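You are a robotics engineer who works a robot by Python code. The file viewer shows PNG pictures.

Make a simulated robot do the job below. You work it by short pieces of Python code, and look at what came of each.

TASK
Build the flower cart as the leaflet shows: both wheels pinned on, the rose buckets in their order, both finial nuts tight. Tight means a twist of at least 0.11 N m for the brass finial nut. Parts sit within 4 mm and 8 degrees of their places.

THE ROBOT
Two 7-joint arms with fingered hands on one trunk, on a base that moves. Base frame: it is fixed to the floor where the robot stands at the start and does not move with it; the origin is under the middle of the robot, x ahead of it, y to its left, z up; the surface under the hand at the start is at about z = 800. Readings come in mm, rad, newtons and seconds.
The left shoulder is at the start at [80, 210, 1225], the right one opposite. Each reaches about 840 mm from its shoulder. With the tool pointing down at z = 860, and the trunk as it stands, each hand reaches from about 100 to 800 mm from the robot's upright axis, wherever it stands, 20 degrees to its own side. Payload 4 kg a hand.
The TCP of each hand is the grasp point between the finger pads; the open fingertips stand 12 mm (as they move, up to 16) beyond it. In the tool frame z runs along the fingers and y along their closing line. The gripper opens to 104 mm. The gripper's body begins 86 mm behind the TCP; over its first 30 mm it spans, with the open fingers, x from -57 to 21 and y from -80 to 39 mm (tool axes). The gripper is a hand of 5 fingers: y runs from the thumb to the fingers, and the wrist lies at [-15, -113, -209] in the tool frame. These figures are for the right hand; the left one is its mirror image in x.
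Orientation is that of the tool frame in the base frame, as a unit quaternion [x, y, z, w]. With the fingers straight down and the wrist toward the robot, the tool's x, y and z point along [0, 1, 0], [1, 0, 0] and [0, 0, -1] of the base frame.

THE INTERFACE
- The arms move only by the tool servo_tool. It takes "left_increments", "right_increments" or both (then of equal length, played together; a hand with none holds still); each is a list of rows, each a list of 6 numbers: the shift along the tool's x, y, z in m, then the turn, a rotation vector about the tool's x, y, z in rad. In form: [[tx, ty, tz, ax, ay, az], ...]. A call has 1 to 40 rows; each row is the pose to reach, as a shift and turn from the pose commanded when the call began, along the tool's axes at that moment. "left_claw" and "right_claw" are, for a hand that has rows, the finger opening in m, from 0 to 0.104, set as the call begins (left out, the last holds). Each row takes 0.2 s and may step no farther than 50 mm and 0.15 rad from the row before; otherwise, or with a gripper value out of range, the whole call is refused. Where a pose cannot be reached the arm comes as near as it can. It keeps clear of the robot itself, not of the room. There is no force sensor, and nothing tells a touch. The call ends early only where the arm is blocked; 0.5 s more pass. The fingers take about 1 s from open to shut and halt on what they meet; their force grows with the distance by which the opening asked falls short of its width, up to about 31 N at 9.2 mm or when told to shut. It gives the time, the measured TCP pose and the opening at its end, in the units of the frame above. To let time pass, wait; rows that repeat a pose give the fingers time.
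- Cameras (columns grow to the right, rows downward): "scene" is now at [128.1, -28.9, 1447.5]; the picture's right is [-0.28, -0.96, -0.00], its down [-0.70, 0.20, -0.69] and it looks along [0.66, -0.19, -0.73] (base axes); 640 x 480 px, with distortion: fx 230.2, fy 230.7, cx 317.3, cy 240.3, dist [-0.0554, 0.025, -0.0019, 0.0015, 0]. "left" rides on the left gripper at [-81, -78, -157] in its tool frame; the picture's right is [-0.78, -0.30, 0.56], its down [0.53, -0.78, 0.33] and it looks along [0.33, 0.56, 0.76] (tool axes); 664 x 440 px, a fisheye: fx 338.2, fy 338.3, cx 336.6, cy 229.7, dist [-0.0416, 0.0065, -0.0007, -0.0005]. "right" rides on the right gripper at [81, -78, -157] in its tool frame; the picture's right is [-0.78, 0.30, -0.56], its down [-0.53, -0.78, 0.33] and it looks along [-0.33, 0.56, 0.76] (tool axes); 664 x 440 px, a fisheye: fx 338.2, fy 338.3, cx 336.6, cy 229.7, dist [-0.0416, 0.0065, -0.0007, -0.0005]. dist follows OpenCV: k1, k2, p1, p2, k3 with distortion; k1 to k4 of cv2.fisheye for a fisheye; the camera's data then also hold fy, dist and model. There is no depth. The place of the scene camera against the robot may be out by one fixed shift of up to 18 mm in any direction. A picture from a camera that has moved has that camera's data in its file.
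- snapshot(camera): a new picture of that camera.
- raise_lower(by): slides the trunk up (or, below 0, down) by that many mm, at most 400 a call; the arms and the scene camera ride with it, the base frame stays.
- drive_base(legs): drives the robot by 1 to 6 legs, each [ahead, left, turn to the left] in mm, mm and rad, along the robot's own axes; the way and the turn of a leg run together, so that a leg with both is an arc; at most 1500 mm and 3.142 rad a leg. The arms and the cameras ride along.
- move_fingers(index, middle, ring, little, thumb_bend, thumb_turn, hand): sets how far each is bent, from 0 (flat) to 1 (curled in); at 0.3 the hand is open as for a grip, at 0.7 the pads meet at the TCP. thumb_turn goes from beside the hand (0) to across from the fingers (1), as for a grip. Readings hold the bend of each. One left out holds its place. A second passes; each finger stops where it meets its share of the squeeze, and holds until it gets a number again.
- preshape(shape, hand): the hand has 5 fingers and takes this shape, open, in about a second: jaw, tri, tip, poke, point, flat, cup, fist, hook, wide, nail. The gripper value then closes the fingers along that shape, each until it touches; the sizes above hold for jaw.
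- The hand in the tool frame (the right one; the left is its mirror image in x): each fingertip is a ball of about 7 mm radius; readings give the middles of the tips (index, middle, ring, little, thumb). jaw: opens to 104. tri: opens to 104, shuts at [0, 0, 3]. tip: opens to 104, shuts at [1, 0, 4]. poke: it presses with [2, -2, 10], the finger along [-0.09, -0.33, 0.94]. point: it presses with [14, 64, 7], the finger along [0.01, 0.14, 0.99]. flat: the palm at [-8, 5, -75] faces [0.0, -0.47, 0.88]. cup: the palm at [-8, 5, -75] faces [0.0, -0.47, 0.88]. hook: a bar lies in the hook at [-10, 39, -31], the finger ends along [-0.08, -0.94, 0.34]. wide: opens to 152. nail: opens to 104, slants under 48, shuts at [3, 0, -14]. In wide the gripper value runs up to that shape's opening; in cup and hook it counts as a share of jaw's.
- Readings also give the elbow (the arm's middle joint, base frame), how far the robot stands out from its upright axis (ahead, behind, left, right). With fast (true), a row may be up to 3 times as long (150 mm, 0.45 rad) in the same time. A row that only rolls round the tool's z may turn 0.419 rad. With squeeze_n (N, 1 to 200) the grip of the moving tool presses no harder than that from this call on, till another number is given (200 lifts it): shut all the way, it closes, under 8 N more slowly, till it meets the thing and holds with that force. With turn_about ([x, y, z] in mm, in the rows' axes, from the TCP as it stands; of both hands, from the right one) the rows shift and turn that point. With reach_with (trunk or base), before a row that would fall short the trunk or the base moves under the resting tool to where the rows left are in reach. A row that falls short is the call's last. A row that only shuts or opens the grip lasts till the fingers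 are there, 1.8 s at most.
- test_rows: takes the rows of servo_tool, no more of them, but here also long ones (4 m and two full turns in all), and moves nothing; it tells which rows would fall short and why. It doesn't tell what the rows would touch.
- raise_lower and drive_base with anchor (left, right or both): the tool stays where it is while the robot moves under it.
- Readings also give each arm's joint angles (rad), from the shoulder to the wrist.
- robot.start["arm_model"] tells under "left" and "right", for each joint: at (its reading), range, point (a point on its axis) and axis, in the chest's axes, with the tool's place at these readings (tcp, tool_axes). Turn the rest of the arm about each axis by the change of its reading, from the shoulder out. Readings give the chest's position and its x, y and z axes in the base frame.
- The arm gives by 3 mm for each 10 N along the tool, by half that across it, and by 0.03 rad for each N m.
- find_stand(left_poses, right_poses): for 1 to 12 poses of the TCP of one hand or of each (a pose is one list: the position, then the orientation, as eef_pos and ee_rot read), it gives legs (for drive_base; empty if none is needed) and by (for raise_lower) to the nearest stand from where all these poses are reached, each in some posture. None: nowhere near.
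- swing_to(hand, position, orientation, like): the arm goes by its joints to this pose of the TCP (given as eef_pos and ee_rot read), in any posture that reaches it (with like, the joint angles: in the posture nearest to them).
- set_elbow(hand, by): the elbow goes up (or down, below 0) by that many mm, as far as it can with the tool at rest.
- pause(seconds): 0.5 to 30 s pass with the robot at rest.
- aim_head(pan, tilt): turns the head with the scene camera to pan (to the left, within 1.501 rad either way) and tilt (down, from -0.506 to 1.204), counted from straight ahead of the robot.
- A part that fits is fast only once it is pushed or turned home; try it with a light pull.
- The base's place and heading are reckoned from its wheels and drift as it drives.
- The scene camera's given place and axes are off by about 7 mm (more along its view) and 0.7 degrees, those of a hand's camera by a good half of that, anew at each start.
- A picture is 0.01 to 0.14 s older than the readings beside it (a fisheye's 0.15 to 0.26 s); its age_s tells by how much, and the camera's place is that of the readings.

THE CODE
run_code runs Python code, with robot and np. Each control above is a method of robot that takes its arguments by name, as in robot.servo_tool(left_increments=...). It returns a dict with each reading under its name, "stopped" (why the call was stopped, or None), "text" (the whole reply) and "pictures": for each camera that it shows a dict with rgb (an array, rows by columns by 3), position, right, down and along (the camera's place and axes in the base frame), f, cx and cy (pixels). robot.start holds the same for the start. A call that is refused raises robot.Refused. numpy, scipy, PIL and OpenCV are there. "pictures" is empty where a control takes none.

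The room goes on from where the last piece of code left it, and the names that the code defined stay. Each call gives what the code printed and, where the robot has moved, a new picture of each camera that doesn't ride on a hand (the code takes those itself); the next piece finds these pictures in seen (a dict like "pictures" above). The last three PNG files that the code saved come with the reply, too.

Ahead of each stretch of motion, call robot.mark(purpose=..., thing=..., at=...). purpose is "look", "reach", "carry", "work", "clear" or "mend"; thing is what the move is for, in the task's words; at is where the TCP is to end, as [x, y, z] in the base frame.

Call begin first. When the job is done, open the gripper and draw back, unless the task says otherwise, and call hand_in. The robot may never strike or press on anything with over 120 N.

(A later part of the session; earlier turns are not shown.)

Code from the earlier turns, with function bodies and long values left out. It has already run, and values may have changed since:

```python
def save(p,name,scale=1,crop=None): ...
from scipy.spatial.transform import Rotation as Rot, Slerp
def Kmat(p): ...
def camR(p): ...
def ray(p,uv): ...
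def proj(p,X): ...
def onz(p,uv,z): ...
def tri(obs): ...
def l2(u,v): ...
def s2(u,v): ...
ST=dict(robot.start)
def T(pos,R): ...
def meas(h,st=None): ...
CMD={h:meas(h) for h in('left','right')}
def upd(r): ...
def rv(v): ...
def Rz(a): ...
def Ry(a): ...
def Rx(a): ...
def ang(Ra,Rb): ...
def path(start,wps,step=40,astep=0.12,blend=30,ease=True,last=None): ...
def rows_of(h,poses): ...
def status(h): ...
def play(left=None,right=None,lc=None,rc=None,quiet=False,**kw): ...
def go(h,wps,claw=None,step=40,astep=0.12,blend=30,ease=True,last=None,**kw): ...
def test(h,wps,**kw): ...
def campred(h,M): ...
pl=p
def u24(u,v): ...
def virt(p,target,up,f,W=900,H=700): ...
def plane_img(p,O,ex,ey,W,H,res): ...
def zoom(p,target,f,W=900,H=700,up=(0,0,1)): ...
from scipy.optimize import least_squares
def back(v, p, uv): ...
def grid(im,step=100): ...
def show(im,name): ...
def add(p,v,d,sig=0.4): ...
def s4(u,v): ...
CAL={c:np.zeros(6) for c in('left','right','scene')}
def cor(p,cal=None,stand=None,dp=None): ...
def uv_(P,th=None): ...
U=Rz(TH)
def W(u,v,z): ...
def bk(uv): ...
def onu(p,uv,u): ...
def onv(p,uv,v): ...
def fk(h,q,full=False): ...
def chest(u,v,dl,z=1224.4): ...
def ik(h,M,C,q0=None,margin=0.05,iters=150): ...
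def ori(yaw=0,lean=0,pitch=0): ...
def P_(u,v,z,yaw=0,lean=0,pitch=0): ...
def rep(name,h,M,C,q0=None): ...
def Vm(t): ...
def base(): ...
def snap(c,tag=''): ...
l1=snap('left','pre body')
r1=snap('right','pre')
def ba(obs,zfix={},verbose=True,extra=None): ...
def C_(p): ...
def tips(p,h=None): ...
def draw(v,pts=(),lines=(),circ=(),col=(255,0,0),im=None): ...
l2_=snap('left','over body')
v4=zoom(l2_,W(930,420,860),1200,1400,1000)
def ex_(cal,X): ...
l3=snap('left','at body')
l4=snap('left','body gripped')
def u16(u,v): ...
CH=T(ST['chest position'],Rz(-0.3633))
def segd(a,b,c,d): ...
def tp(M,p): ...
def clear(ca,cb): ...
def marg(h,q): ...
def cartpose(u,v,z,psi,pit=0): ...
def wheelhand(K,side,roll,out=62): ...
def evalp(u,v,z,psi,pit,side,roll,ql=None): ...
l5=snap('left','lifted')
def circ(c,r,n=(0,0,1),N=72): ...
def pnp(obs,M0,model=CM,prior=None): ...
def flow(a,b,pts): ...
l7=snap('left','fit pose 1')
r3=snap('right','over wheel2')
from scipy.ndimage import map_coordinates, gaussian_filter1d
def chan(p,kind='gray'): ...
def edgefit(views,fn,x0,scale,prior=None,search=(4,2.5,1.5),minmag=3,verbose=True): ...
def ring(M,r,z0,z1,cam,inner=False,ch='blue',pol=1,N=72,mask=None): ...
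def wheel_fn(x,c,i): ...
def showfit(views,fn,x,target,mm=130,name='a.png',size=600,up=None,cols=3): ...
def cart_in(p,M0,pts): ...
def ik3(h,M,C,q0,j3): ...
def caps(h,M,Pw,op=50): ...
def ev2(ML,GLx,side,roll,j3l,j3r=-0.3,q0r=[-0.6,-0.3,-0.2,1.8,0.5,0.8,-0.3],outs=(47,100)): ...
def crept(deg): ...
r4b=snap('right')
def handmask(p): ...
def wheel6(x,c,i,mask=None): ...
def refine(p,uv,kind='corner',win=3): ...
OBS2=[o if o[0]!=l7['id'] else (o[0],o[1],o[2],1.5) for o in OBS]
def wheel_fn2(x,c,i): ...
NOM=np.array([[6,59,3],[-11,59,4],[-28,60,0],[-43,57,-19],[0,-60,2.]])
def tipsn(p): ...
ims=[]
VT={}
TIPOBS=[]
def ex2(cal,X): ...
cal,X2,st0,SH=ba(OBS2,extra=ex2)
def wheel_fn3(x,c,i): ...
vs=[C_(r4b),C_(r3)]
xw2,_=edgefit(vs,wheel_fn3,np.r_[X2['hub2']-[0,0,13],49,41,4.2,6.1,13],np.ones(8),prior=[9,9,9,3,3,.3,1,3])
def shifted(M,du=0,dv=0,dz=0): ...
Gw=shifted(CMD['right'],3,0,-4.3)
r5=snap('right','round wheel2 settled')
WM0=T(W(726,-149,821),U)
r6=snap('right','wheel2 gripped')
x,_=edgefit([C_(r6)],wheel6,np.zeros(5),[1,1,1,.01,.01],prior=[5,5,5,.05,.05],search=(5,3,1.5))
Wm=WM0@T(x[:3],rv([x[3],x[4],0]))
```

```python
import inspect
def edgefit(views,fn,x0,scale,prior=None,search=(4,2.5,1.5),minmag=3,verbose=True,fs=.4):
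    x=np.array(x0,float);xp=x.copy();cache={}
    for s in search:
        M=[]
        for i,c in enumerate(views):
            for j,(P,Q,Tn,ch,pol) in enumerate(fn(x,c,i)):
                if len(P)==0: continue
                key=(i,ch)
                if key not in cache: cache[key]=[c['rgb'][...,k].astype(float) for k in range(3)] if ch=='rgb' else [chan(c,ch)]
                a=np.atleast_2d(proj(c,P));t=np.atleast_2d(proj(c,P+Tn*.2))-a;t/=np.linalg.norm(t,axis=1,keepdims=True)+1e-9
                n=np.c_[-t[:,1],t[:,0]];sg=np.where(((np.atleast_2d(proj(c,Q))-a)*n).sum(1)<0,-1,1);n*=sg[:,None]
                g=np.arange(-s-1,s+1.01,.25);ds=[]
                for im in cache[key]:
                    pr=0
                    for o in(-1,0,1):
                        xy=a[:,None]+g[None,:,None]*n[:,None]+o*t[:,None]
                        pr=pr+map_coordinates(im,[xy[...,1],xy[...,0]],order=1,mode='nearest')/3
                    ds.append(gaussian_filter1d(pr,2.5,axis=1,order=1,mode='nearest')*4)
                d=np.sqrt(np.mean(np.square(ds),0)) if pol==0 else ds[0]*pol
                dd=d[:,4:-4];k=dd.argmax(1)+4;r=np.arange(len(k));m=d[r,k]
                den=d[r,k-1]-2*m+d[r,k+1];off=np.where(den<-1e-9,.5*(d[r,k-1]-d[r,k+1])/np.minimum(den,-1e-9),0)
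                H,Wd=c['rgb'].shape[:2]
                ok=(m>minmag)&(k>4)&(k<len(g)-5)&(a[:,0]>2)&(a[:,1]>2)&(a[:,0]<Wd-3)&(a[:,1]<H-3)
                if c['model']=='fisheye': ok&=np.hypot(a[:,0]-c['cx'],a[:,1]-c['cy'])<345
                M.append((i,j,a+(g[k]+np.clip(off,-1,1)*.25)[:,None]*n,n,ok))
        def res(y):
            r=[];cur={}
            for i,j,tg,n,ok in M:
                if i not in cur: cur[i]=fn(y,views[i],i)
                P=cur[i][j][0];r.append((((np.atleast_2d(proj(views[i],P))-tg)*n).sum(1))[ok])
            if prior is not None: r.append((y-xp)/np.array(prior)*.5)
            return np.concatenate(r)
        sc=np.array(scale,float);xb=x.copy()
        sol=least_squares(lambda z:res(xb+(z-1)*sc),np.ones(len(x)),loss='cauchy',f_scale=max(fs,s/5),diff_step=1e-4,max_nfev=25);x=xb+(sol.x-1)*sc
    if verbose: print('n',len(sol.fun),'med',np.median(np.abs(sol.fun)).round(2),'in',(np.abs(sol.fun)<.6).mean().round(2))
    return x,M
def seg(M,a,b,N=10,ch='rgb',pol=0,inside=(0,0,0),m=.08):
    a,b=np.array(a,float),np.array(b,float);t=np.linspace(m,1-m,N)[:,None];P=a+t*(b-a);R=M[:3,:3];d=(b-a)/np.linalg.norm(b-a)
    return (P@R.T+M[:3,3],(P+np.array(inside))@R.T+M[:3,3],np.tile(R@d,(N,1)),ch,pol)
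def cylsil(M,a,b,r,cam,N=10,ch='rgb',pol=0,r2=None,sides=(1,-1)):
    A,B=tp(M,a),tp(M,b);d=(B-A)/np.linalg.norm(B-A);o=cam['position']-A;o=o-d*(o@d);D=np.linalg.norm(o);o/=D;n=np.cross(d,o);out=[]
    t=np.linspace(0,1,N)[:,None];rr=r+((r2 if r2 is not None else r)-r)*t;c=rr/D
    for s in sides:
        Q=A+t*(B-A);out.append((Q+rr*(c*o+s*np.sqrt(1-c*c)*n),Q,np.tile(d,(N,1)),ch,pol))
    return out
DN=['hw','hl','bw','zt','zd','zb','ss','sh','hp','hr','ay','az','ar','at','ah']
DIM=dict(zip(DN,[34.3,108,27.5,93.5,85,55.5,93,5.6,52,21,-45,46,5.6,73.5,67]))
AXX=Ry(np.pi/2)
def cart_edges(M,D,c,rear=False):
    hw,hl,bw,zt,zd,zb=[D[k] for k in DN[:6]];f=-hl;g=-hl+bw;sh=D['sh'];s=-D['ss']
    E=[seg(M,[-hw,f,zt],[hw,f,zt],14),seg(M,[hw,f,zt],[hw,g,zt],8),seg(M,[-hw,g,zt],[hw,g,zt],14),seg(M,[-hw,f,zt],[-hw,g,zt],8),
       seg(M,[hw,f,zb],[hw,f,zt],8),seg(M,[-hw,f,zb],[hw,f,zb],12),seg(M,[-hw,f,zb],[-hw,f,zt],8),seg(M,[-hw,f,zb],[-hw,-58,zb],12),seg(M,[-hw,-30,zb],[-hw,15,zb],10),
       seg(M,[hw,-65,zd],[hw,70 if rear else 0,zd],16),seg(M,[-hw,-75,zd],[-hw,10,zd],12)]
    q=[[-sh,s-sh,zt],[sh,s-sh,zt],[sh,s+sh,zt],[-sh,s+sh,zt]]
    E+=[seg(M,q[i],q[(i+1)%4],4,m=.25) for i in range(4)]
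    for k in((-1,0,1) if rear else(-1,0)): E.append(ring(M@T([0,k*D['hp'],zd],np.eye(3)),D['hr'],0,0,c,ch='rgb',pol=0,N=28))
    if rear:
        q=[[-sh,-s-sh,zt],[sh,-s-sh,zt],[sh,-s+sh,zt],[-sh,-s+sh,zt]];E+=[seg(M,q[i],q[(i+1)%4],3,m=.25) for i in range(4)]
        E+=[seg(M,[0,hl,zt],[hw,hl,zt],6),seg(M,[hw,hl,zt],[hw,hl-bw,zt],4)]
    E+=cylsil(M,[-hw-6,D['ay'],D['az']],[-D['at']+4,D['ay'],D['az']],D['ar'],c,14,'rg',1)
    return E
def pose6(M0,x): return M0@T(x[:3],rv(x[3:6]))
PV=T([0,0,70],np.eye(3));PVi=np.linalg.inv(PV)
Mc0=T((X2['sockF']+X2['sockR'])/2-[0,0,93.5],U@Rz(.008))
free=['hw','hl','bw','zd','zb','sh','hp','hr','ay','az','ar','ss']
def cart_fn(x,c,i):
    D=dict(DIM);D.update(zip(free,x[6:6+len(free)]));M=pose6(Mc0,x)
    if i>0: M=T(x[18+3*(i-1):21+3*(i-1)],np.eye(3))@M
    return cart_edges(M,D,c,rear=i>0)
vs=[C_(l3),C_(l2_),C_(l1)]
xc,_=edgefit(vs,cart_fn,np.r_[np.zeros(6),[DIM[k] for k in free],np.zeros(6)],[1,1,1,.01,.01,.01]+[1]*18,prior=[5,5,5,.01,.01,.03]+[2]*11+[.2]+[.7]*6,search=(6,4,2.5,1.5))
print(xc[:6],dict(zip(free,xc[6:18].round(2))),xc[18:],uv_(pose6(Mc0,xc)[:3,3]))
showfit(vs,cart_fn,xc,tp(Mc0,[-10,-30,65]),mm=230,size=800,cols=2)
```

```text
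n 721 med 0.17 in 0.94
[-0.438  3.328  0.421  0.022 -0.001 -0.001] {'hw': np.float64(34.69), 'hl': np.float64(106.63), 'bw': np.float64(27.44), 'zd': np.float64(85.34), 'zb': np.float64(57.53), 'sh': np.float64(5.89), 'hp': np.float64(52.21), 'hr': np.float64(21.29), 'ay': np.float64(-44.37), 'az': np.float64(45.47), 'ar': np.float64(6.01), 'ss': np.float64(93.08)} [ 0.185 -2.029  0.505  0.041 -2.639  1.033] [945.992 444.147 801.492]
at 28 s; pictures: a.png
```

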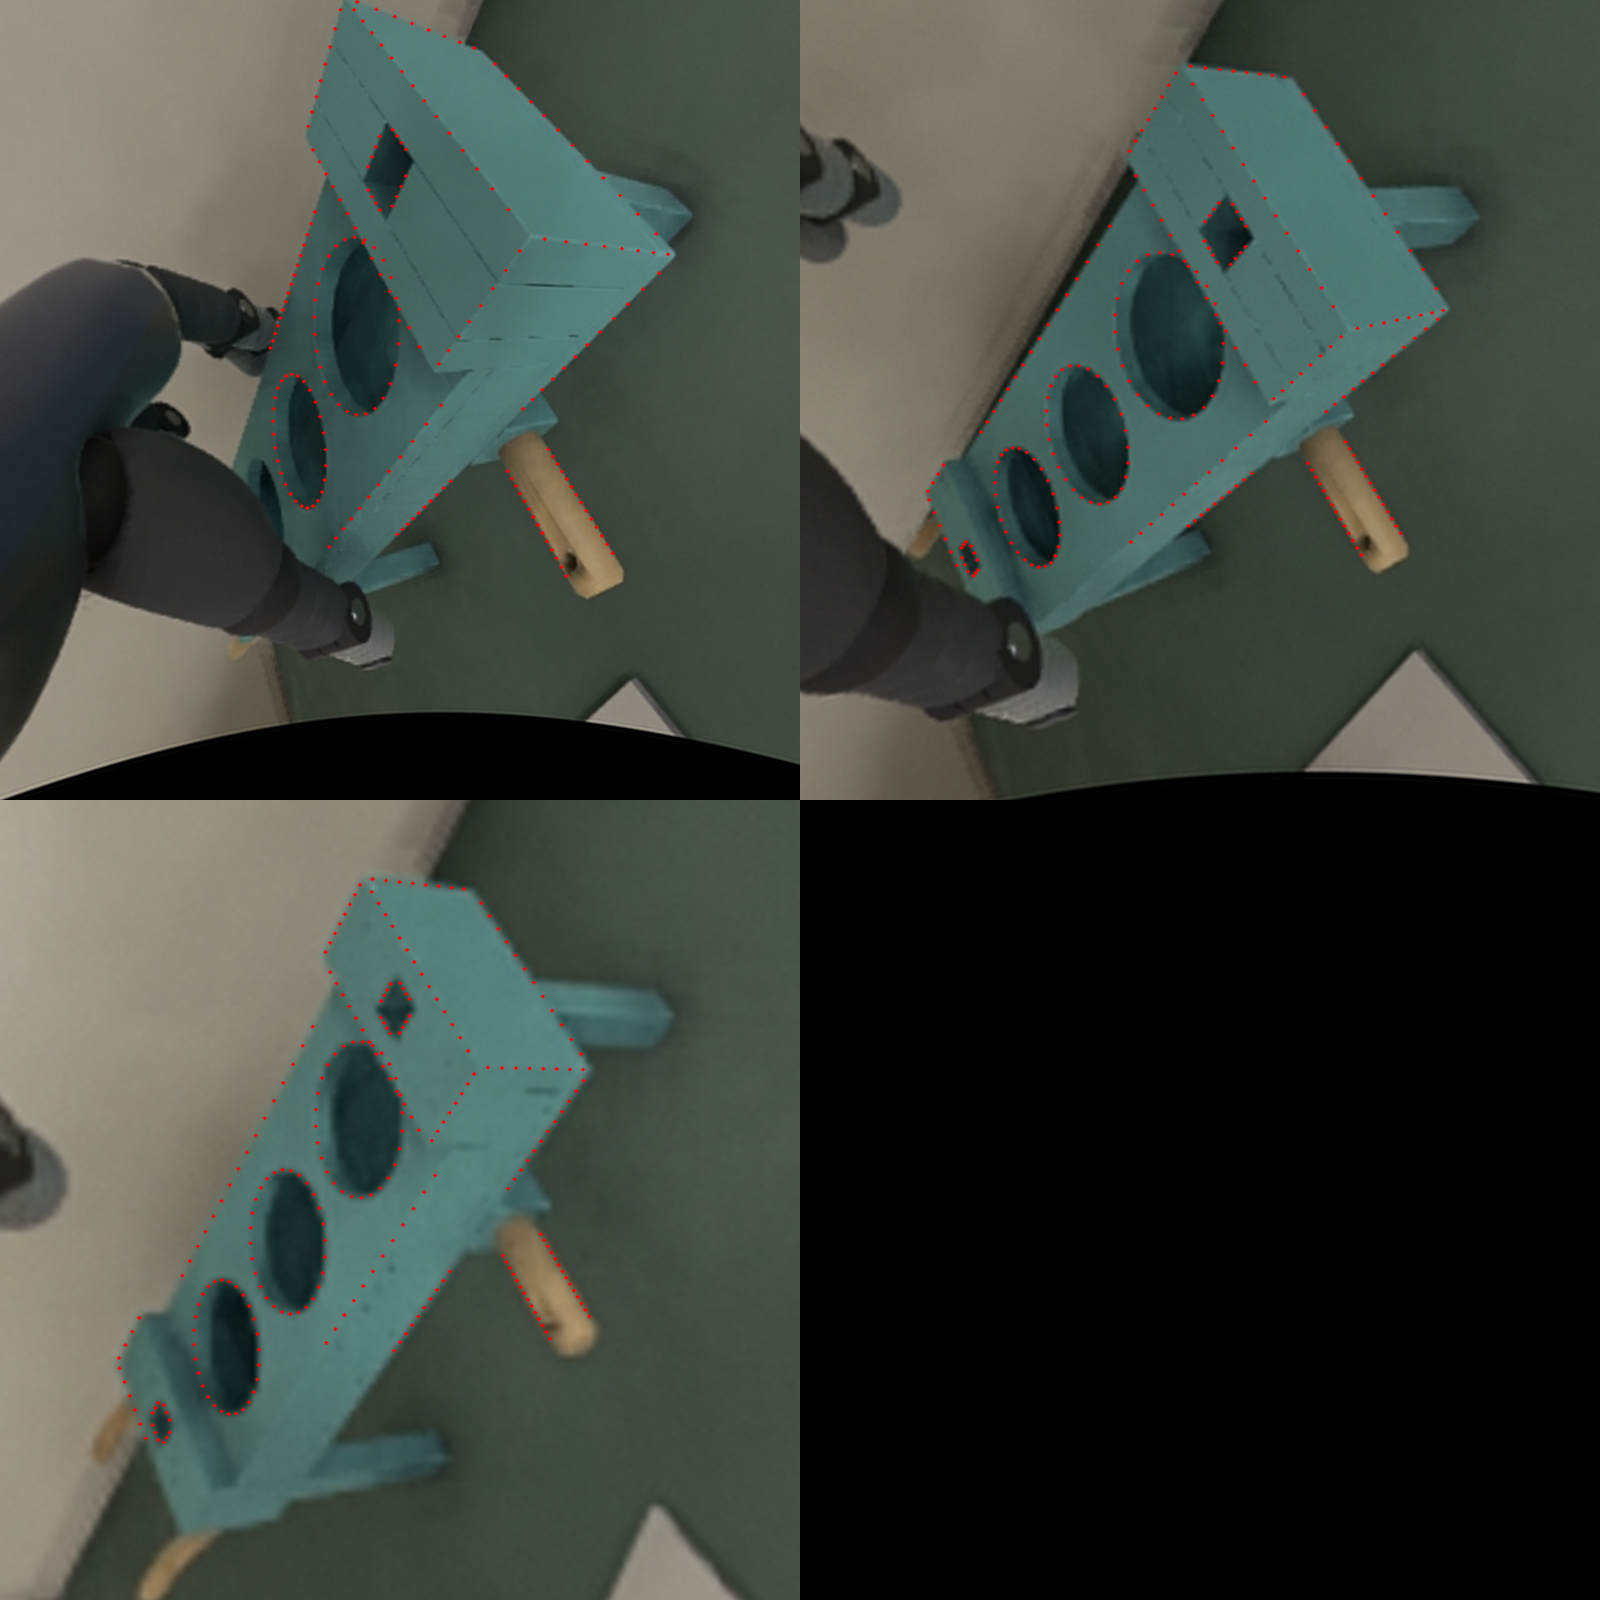

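```python
DIM.update(zip(free,map(float,xc[6:18])));MCT=pose6(Mc0,xc)
def hit(c,uv,M,axis,val):
    Mi=np.linalg.inv(M);o=tp(Mi,c['position']);d=Mi[:3,:3]@ray(c,uv);return o+d*(val-o[axis])/d[axis]
print('hole',hit(C_(l3),u16(810,568),MCT,2,DIM['az']+5.5),hit(C_(l2_),back(v4,l2_,(453,690)),MCT,2,DIM['az']+5.5))
print('tip',[hit(C_(l3),u16(*q),MCT,2,DIM['az']).round(1) for q in((820,602),(855,581))])
def track(p,M0,prior=(5,5,5,.1,.1,.1),search=(7,4,2.5,1.5),verbose=True):
    Mp=M0@T([0,20,72],np.eye(3));Pi=T([0,-20,-72],np.eye(3))
    fn=lambda x,c,i:cart_edges(pose6(Mp,x)@Pi,DIM,c)
    x,_=edgefit([C_(p)],fn,np.zeros(6),[1,1,1,.01,.01,.01],prior=prior,search=search,verbose=verbose)
    if verbose: print('track',x[:3].round(1),np.degrees(x[3:]).round(2))
    return pose6(Mp,x)@Pi
def inhand(p,M): return np.linalg.inv(meas(p['cam'],p['st']))@M
GL3=inhand(l3,MCT)
def creepM(G,deg): return T([0,0,2],rv([0,np.radians(deg),0]))@T([0,0,-2],np.eye(3))@G
HIST=[]
for p,g in((l4,0),(l5,3),(l7,5.2)):
    M=track(p,meas('left',p['st'])@creepM(GL3,g));HIST.append((p['st']['t'],inhand(p,M)))
l8=snap('left');M=track(l8,meas('left')@creepM(HIST[-1][1],2));HIST.append((ST['t'],inhand(l8,M)))
def axtip(M,side=-1,x=None): return tp(M,[side*(DIM['at'] if x is None else x),DIM['ay'],DIM['az']])
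for t,G in HIST: print(t,np.degrees(Rot.from_matrix(G[:3,:3]@GL3[:3,:3].T).as_rotvec()).round(2),axtip(G).round(1))
showfit([C_(l8)],lambda x,c,i:cart_edges(M,DIM,c),None,tp(M,[-10,-30,65]),mm=230,size=800)
```

```text
hole [-67.425 -45.122  50.971] [-66.555 -45.494  50.971]
tip [array([-76. , -38.4,  45.5]), array([-75.6, -51.1,  45.5])]
n 212 med 0.17 in 0.9
track [ 0.4 -0.2  0.4] [ 0.   -0.2  -0.31]
n 211 med 0.19 in 0.89
track [ 2.6 -1.4 -0.1] [-0.02 -0.62 -0.2 ]
n 214 med 0.2 in 0.91
track [ 1.9 -2.6  1.9] [ 0.36 -0.59  0.12]
n 215 med 0.21 in 0.85
track [0.1 0.4 0.2] [-1.9   0.28 -0.44]
16.6 [-0.35  0.    0.11] [-67.6 -73.5 -19.9]
18.1 [-0.62  2.98 -0.22] [-70.3 -70.9 -16.3]
23.2 [-0.4   5.56 -0.44] [-71.3 -71.3 -15.7]
27.8 [-0.45  5.66  0.08] [-70.3 -71.8 -15.5]
at 28 s; pictures: a.png
```

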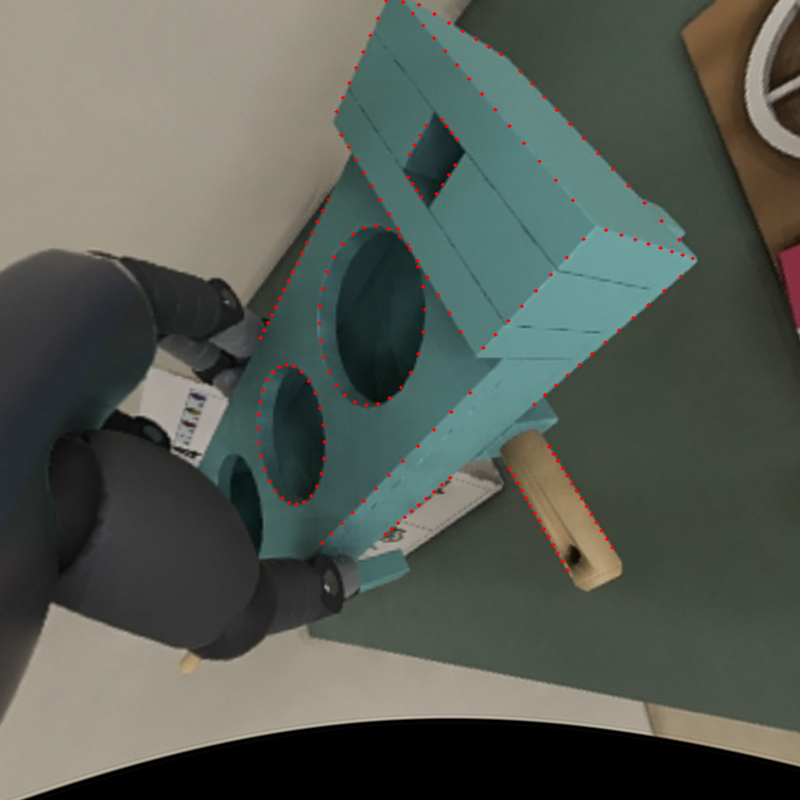

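```python
DIM['at']=75.5;DIM['ah']=67
GL=HIST[-1][1]
def wheelhand(K,side,roll,out):
    z=-side*K[:3,0];up=np.array([0,0,1.]);x=up-z*(z@up);x/=np.linalg.norm(x)
    R=np.array([x,np.cross(z,x),z]).T@Rz(np.radians(roll))
    return T(axtip(K,side,out),R)
ML1=P_(790,235,1060,33,20);K=ML1@GL
MR1=wheelhand(K,-1,-52,106)
print(uv_(MR1[:3,3]))
sl=Slerp([0,1],Rot.from_matrix([CMD['right'][:3,:3],MR1[:3,:3]]))
wr=[shifted(CMD['right'],0,0,45),T(W(690,-110,960),sl(.3).as_matrix()),T(W(665,-10,1040),sl(.85).as_matrix()),T(MR1[:3,3]-MR1[:3,2]*15+W(0,-15,0),MR1[:3,:3]),MR1]
pr=path(CMD['right'],wr,step=35,astep=.12,blend=30);plf=path(CMD['left'],[ML1],step=14,astep=.05)
print(len(pr),len(plf))
def simulate(pl_,pr_,opl=33,opr=49,every=2):
    n=max(len(pl_),len(pr_));pl_=pl_+[pl_[-1]]*(n-len(pl_));pr_=pr_+[pr_[-1]]*(n-len(pr_))
    ql,qr=np.array(ST['left_joint angles']),np.array(ST['right_joint angles'])
    for i in range(n):
        ql,e1,P1=ik('left',pl_[i],CH,ql,margin=0,iters=20);qr,e2,P2=ik('right',pr_[i],CH,qr,margin=0,iters=20)
        if i%every==0 or i==n-1:
            c=clear(caps('left',pl_[i],P1,opl),caps('right',pr_[i],P2,opr))
            print(i,'e',round(e1[0]),round(e2[0]),'clr',round(c[0]),c[1:],'Lq',ql.round(1),'Rq',qr.round(1),'Rwr',uv_(P2[5]).round(0),'Rcam',uv_(tp(pr_[i],[81,-78,-157])).round(0))
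simulate(plf,pr)
print(robot.test_rows(left_increments=rows_of('left',plf+[plf[-1]]*(len(pr)-len(plf))),right_increments=rows_of('right',pr))['text'])
```

```text
[ 741.476  118.235 1050.52 ]
19 9
0 e 0 0 clr 147 ('cam', 'cam') Lq [-0.7  0.9  0.2  1.4 -1.2 -2.   0.1] Rq [ 0.8  0.4 -0.7  1.6  0.3 -1.2 -0.1] Rwr [ 615. -165. 1053.] Rcam [ 650.  -69. 1001.]
2 e 0 0 clr 148 ('cam', 'cam') Lq [-0.7  1.   0.2  1.3 -1.2 -2.   0.2] Rq [ 0.8  0.4 -0.7  1.8  0.4 -1.3 -0.1] Rwr [ 579. -169. 1089.] Rcam [ 620.  -69. 1049.]
4 e 0 0 clr 164 ('fore', 'cam') Lq [-0.7  1.1  0.3  1.2 -1.1 -1.9  0.3] Rq [ 0.9  0.2 -0.6  1.9  0.5 -1.2 -0.1] Rwr [ 527. -171. 1099.] Rcam [ 575.  -68. 1081.]
6 e 0 0 clr 166 ('fore', 'cam') Lq [-0.6  1.1  0.3  1.1 -1.1 -1.9  0.4] Rq [ 1.   0.  -0.6  2.   0.7 -1.1 -0.2] Rwr [ 489. -164. 1088.] Rcam [ 539.  -61. 1093.]
8 e 0 0 clr 162 ('fore', 'cam') Lq [-0.6  1.1  0.3  1.1 -1.1 -1.8  0.5] Rq [ 1.  -0.2 -0.6  2.1  0.9 -0.9 -0.4] Rwr [ 465. -148. 1060.] Rcam [ 513.  -47. 1089.]
10 e 0 0 clr 146 ('up', 'cam') Lq [-0.6  1.1  0.3  1.1 -1.1 -1.8  0.5] Rq [ 1.  -0.3 -0.5  2.1  1.2 -0.8 -0.7] Rwr [ 450. -125. 1030.] Rcam [ 491.  -30. 1079.]
12 e 0 0 clr 124 ('up', 'cam') Lq [-0.6  1.1  0.3  1.1 -1.1 -1.8  0.5] Rq [ 1.  -0.4 -0.6  2.   1.6 -0.7 -1.1] Rwr [447. -93. 999.] Rcam [ 478.   -7. 1067.]
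14 e 0 0 clr 77 ('up', 'cam') Lq [-0.6  1.1  0.3  1.1 -1.1 -1.8  0.5] Rq [ 1.1 -0.5 -0.9  1.9  2.  -0.6 -1.5] Rwr [477. -38. 974.] Rcam [ 500.   43. 1053.]
16 e 0 0 clr 35 ('up', 'cam') Lq [-0.6  1.1  0.3  1.1 -1.1 -1.8  0.5] Rq [ 1.3 -0.5 -1.2  1.7  2.2 -0.7 -1.8] Rwr [517.  23. 955.] Rcam [ 533.   97. 1041.]
18 e 0 0 clr 21 ('up', 'cam') Lq [-0.6  1.1  0.3  1.1 -1.1 -1.8  0.5] Rq [ 1.5 -0.6 -1.3  1.6  2.2 -0.7 -1.9] Rwr [535.  53. 952.] Rcam [ 549.  126. 1039.]
every row is in reach
left fingertips at the last pose, as now bent (base frame): [[865.0, -23.0, 1052.0], [861.0, -7.0, 1058.0], [819.0, -26.0, 1128.0], [816.0, -17.0, 1138.0], [787.0, -36.0, 1055.0]]
right fingertips at the last pose, as now bent (base frame): [[751.0, -147.0, 1099.0], [754.0, -160.0, 1087.0], [684.0, -153.0, 1030.0], [682.0, -162.0, 1023.0], [735.0, -89.0, 1008.0]]
at 28 s; pictures: scene
```

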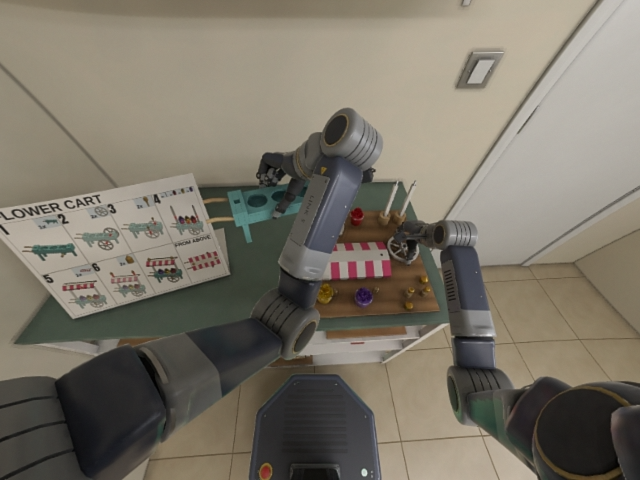

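```python
MR1=wheelhand(K,-1,-57,106)
sl=Slerp([0,1],Rot.from_matrix([CMD['right'][:3,:3],MR1[:3,:3]]))
wr=[shifted(CMD['right'],0,0,45),T(W(705,-110,960),sl(.3).as_matrix()),T(W(695,-10,1040),sl(.85).as_matrix()),T(MR1[:3,3]-MR1[:3,2]*12+W(0,-12,0),MR1[:3,:3]),MR1]
pr=path(CMD['right'],wr,step=35,astep=.12,blend=30);plf=path(CMD['left'],[ML1],step=12,astep=.04)
robot.mark(purpose='carry',thing='wheel',at=list(MR1[:3,3].round()))
play(left=plf,right=pr+[pr[-1]])
l9=snap('left','pre wheel1');r7=snap('right','pre wheel1');s5=snap('scene')
save(l9,'l.png',2);save(r7,'r.png',2);print(uv_(ST['left_elbow']),uv_(ST['right_elbow']))
```

```text
left pos [ 824.5  -25.8 1059.1] err [ 0.8  2.1 -0.9] rot err [ 0.005 -0.001 -0.004] grip 54.3 q [-0.688, 1.162, 0.494, 1.082, -1.222, -1.766, 0.401]
right pos [ 739.6 -122.5 1051.5] err [-1.1  0.7  1. ] rot err [-0.001 -0.002  0.001] grip 0.0 q [1.459, -0.518, -1.361, 1.55, 2.246, -0.712, -2.012]
[ 477.389  168.229 1088.6  ] [237.919  84.382 966.9  ]
at 33 s; pictures: scene, l.png, r.png
```

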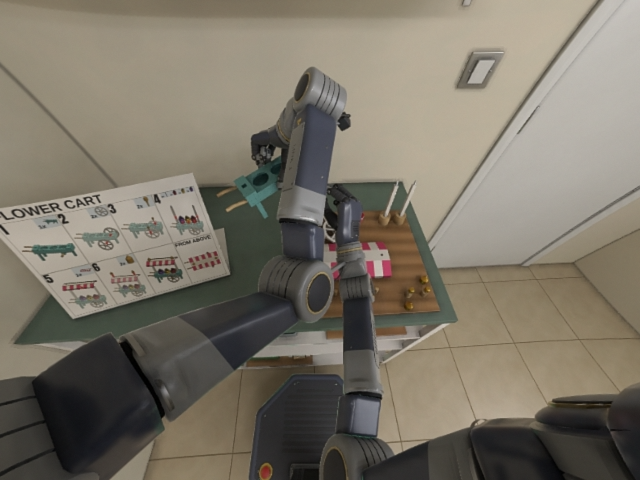

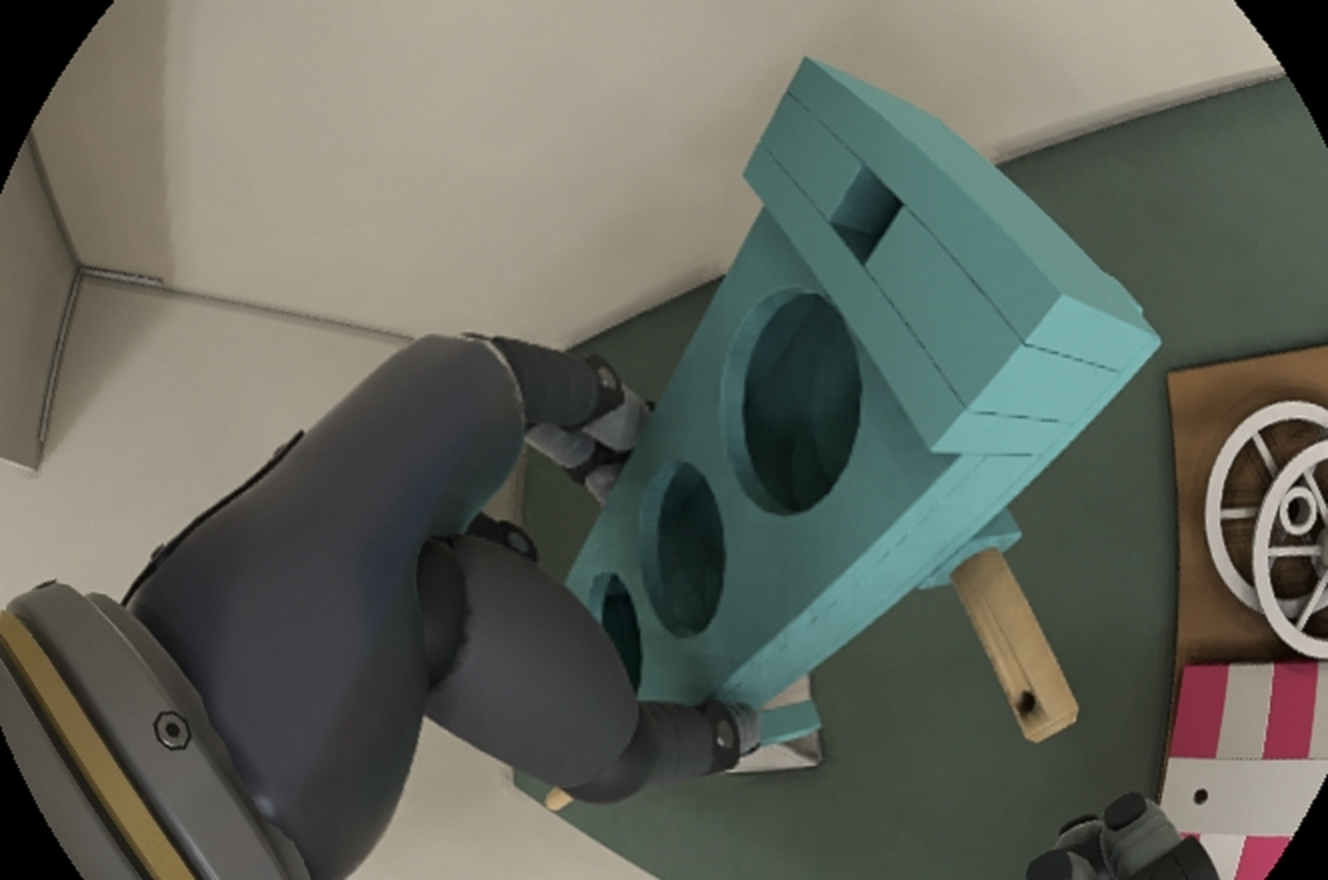

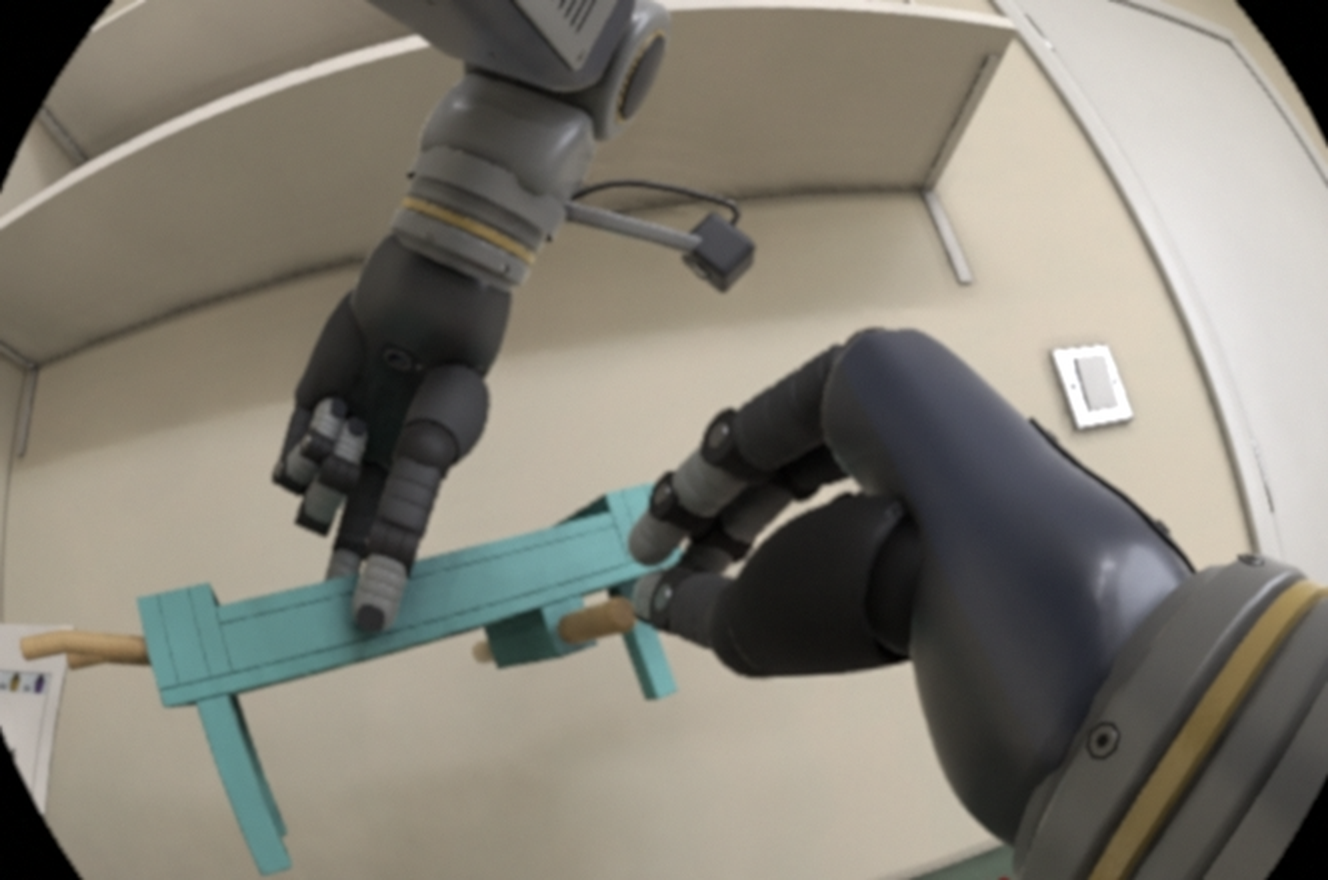

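```python
MRi=lambda p:meas(p['cam'],p['st'])
c6=C_(r6)
for k,uv,xx in(('thumb IP',l2(617,727),8),('index DIP',l2(703,400),15),('index PIP',l2(745,378),16),('nail',l2(598,779),1)):
    print(k,hit(c6,uv,MRi(r6),0,xx).round(1))
t=tips(r6)
a=virt(c6,t[0]/2+t[1]/2,-r6['down'],2600,800,700);b=virt(c6,t[4],-r6['down'],2600,800,700)
show(np.hstack([draw(a,circ=[(x,7) for x in t]),draw(b,circ=[(x,7) for x in t])]),'a.png')
v=zoom(C_(l9),W(800,60,830),1900,900,900,up=W(1,0,0));v2_=zoom(C_(s5),W(730,0,830),1700,900,900,up=W(1,0,0))
show(np.hstack([v['rgb'],v2_['rgb']]),'b.png')
M=track(l9,meas('left')@GL);GL=inhand(l9,M);print(np.degrees(Rot.from_matrix(GL[:3,:3]@GL3[:3,:3].T).as_rotvec()).round(2),axtip(GL).round(1))
c7=C_(r7);v=virt(c7,axtip(M),[0,0,1],1200,1200,700)
show(draw(v,lines=[circ(axtip(M,-1,x),5.8,M[:3,0]) for x in(35,75.5,-75.5)]+[[tp(M,q) for q in([-34.7,-106.6,57.5],[-34.7,106.6,57.5],[-34.7,106.6,93.5],[-34.7,79,93.5],[-34.7,79,85.3],[-34.7,-79,85.3],[-34.7,-79,93.5],[-34.7,-106.6,93.5])]],circ=[(x,7) for x in tips(r7,'left')]),'c.png')
```

```text
thumb IP [  8.  -48.6 -17.1]
index DIP [ 15.   51.6 -12.8]
index PIP [ 16.   46.6 -36. ]
nail [  1.  -60.5  -3.5]
n 215 med 0.2 in 0.9
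track [-0.8  0.8 -3.5] [ 1.06  0.16 -0.22]
[-0.44  6.72  0.36] [-71.4 -74.9 -11. ]
at 33 s; pictures: a.png, b.png, c.png
```

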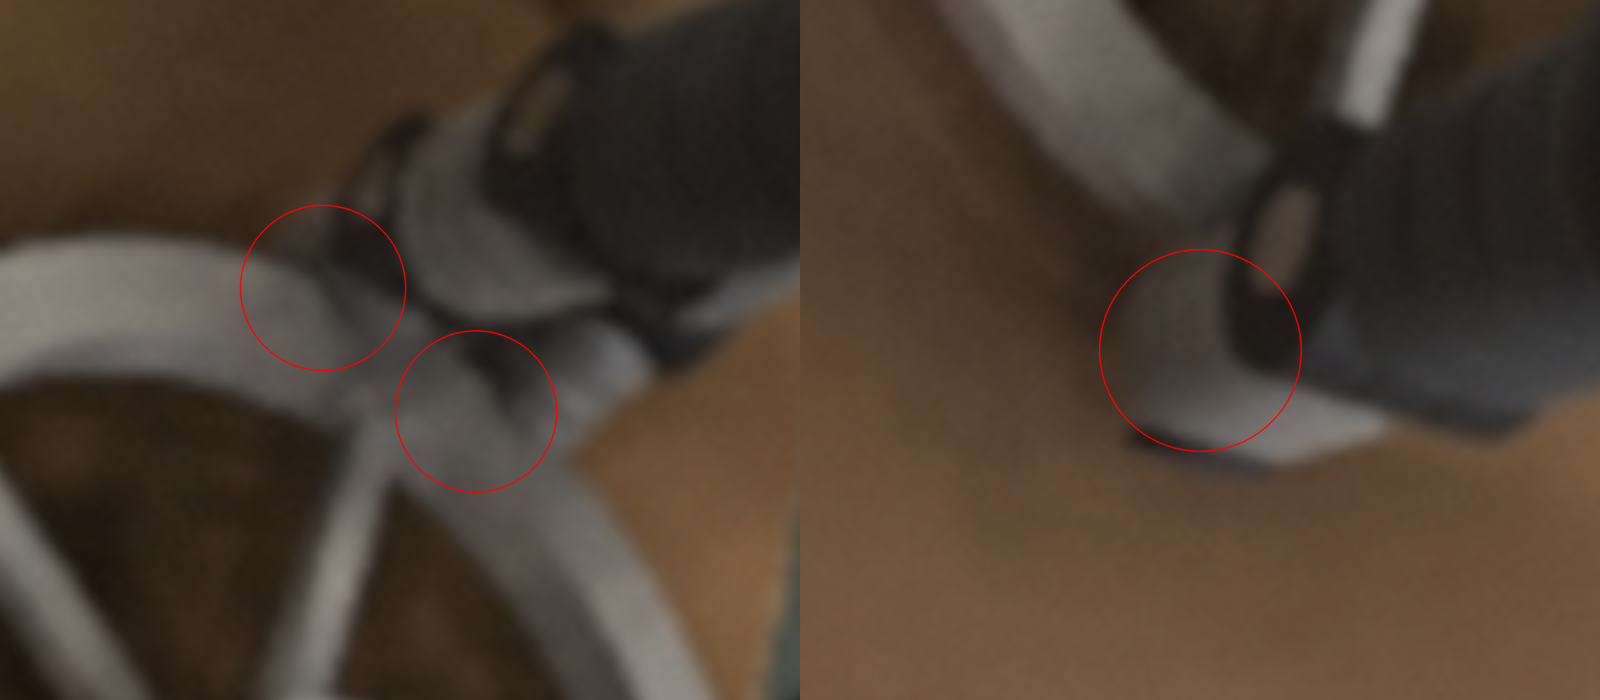

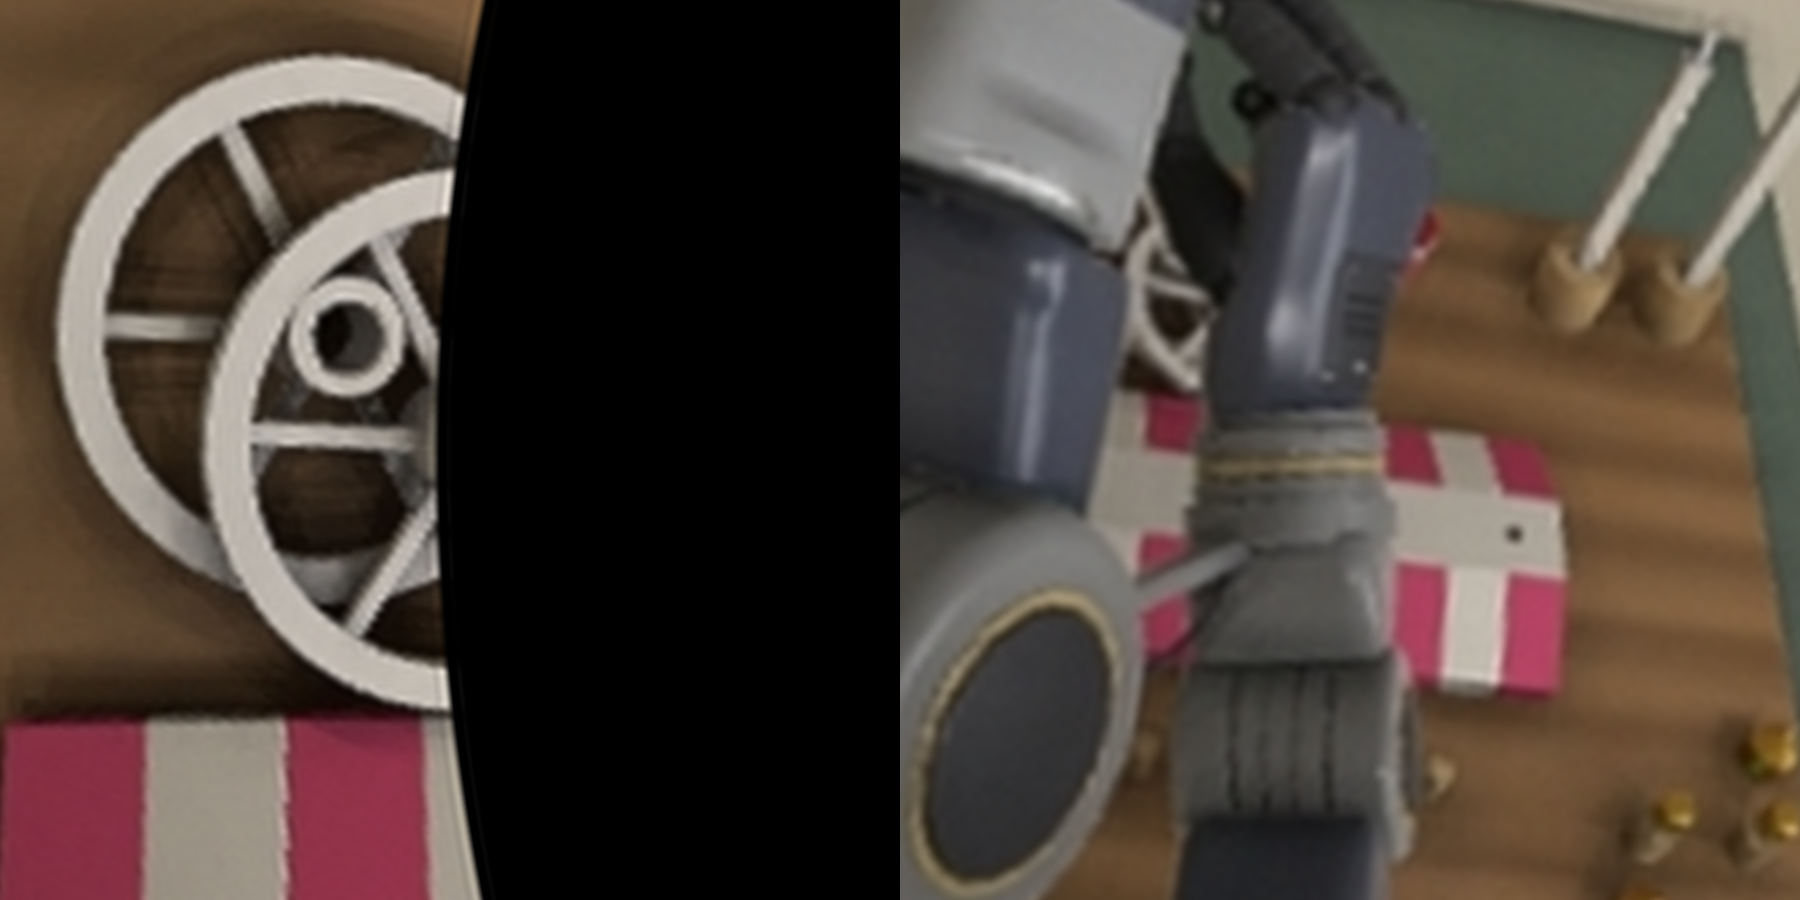

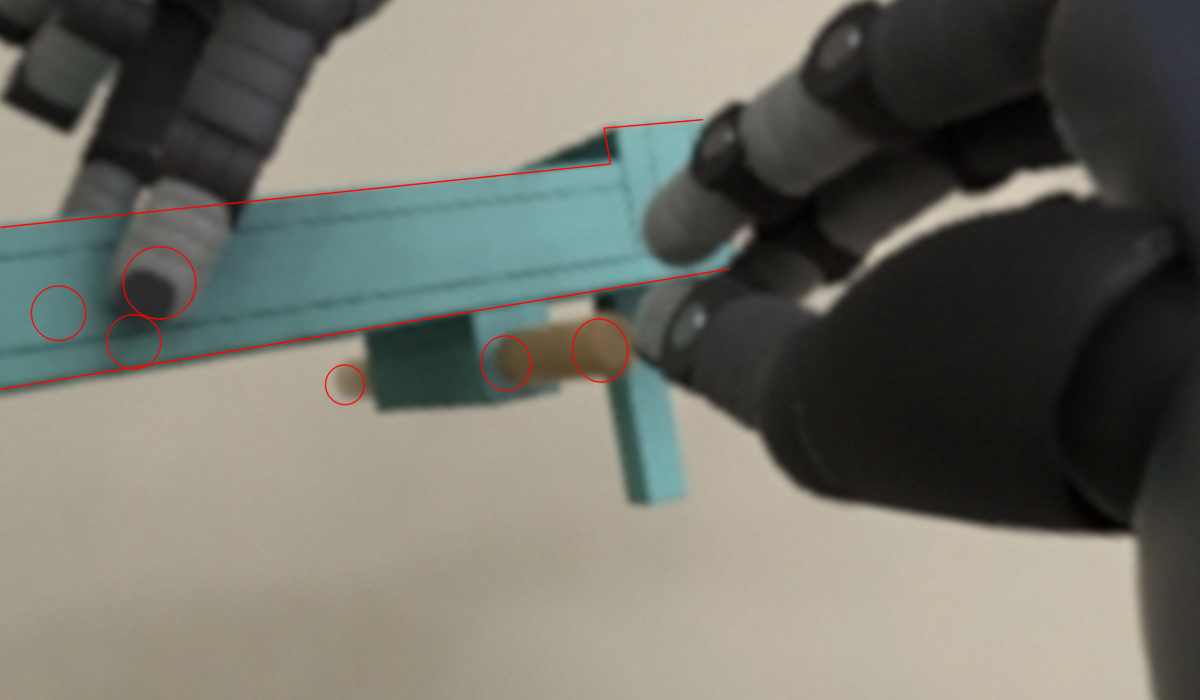

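```python
WM0=T(onz(C_(l9),back(zoom(C_(l9),W(800,60,830),1900,900,900,up=W(1,0,0)),C_(l9),(455,440)),831),U)
x,_=edgefit([C_(l9)],wheel6,np.zeros(5),[1,1,1,.01,.01],prior=[5,5,2,.03,.03],search=(5,3,1.5))
Wm=WM0@T(x[:3],rv([x[3],x[4],0]));print(x,uv_(Wm[:3,3]))
showfit([C_(l9)],wheel6,x,Wm[:3,3],size=700)
wc=uv_(Wm[:3,3]);Pp=P_(wc[0]-5,wc[1]-5,895,43)
sl=Slerp([0,1],Rot.from_matrix([CMD['right'][:3,:3],Pp[:3,:3]]))
wr=[T(W(715,40,1020),sl(.2).as_matrix()),T(W(735,10,950),sl(.65).as_matrix()),Pp]
pr=path(CMD['right'],wr,step=40,astep=.14,blend=40)
simulate([CMD['left']],pr,opr=25);print(test('right',pr))
```

```text
n 111 med 0.13 in 0.94
[-0.538 -4.24  -0.344  0.052 -0.019] [801.269  54.947 830.656]
0 e 0 0 clr 37 ('up', 'cam') Lq [-0.7  1.2  0.5  1.1 -1.2 -1.8  0.4] Rq [ 1.4 -0.4 -1.3  1.6  2.2 -0.6 -1.9] Rwr [531.  13. 954.] Rcam [ 542.   98. 1030.]
2 e 0 0 clr 84 ('up', 'cam') Lq [-0.7  1.2  0.5  1.1 -1.2 -1.8  0.4] Rq [ 1.  -0.2 -0.8  1.8  1.8 -0.6 -1.3] Rwr [515. -72. 981.] Rcam [ 527.   28. 1036.]
4 e 0 0 clr 109 ('up', 'cam') Lq [-0.7  1.2  0.5  1.1 -1.2 -1.8  0.4] Rq [ 0.9 -0.  -0.8  1.8  1.3 -0.7 -0.9] Rwr [ 529. -109. 1013.] Rcam [ 538.    1. 1044.]
6 e 0 0 clr 124 ('fore', 'cam') Lq [-0.7  1.2  0.5  1.1 -1.2 -1.8  0.4] Rq [ 0.9  0.2 -0.8  1.8  1.1 -0.9 -0.7] Rwr [ 557. -127. 1045.] Rcam [ 558.  -13. 1052.]
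8 e 0 0 clr 123 ('fore', 'cam') Lq [-0.7  1.2  0.5  1.1 -1.2 -1.8  0.4] Rq [ 0.8  0.4 -0.8  1.7  0.9 -1.  -0.5] Rwr [ 598. -123. 1074.] Rcam [ 588.  -10. 1057.]
10 e 0 0 clr 110 ('fore', 'cam') Lq [-0.7  1.2  0.5  1.1 -1.2 -1.8  0.4] Rq [ 0.6  0.7 -0.9  1.5  0.9 -1.1 -0.4] Rwr [ 660.  -86. 1094.] Rcam [ 636.   20. 1058.]
12 e 0 0 clr 95 ('cam', 'wr') Lq [-0.7  1.2  0.5  1.1 -1.2 -1.8  0.4] Rq [ 0.4  0.8 -0.9  1.3  0.9 -1.2 -0.3] Rwr [ 711.  -48. 1103.] Rcam [ 675.   49. 1054.]
13 e 0 0 clr 81 ('cam', 'wr') Lq [-0.7  1.2  0.5  1.1 -1.2 -1.8  0.4] Rq [ 0.4  0.9 -0.9  1.2  0.9 -1.2 -0.3] Rwr [ 724.  -38. 1104.] Rcam [ 684.   56. 1052.]
every row is in reach
right fingertips at the last pose, as now bent (base frame): [[772.0, -195.0, 892.0], [778.0, -211.0, 892.0], [775.0, -230.0, 952.0], [777.0, -241.0, 958.0], [767.0, -206.0, 893.0]]
at 33 s; pictures: scene, a.png
```

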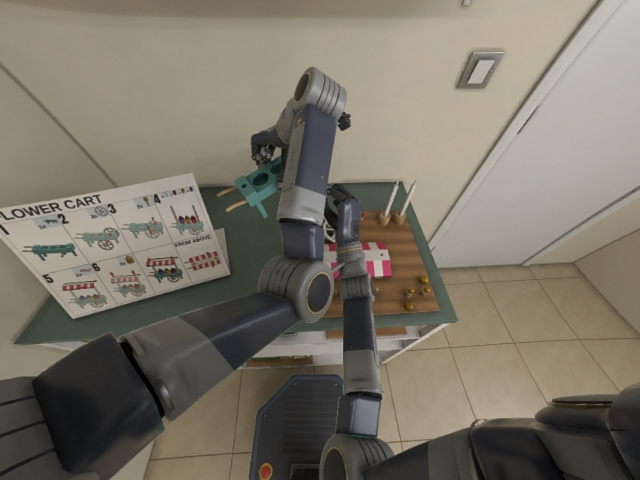

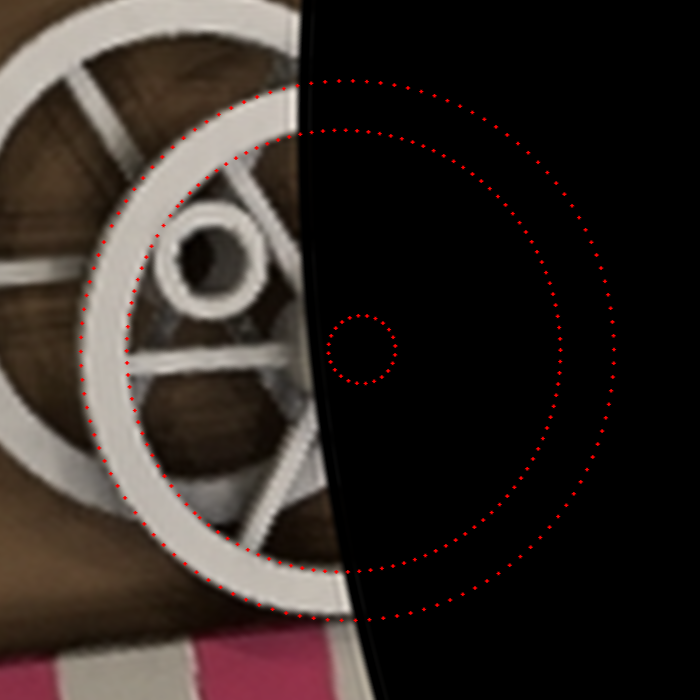

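```python
robot.mark(purpose='mend',thing='fallen wheel',at=list(Pp[:3,3].round()))
play(right=pr+[pr[-1]],rc=44,squeeze_n=20)
r8=snap('right','over fallen wheel');l10=snap('left');s6=snap('scene');save(r8,'r.png',2)
print(ST['right_fingertips'])
WM0=Wm
x,_=edgefit([C_(r8)],wheel6,np.zeros(5),[1,1,1,.01,.01],prior=[5,5,5,.1,.1],search=(5,3,1.5))
Wm=WM0@T(x[:3],rv([x[3],x[4],0]));print(x,uv_(Wm[:3,3]),uv_(Wm[:3,2]))
showfit([C_(r8)],wheel6,x,Wm[:3,3],size=900,mm=170,up=W(1,0,0))
```

```text
right pos [ 770.9 -205.   894.2] err [-0.   0.4 -0.8] rot err [ 0.002 -0.001 -0.003] grip 43.5 q [0.396, 0.876, -0.922, 1.23, 0.876, -1.18, -0.323]
[[7.6, 29.3, 3.4], [-9.4, 28.8, 3.9], [-25.3, -6.6, -55.7], [-36.9, -8.1, -60.9], [-0.7, -30.4, 3.5]]
n 209 med 0.22 in 0.79
[ 0.388 -0.678 -4.808  0.145 -0.093] [801.749  54.519 825.828] [-0.112 -0.195  0.974]
at 37 s; pictures: scene, r.png, a.png
```

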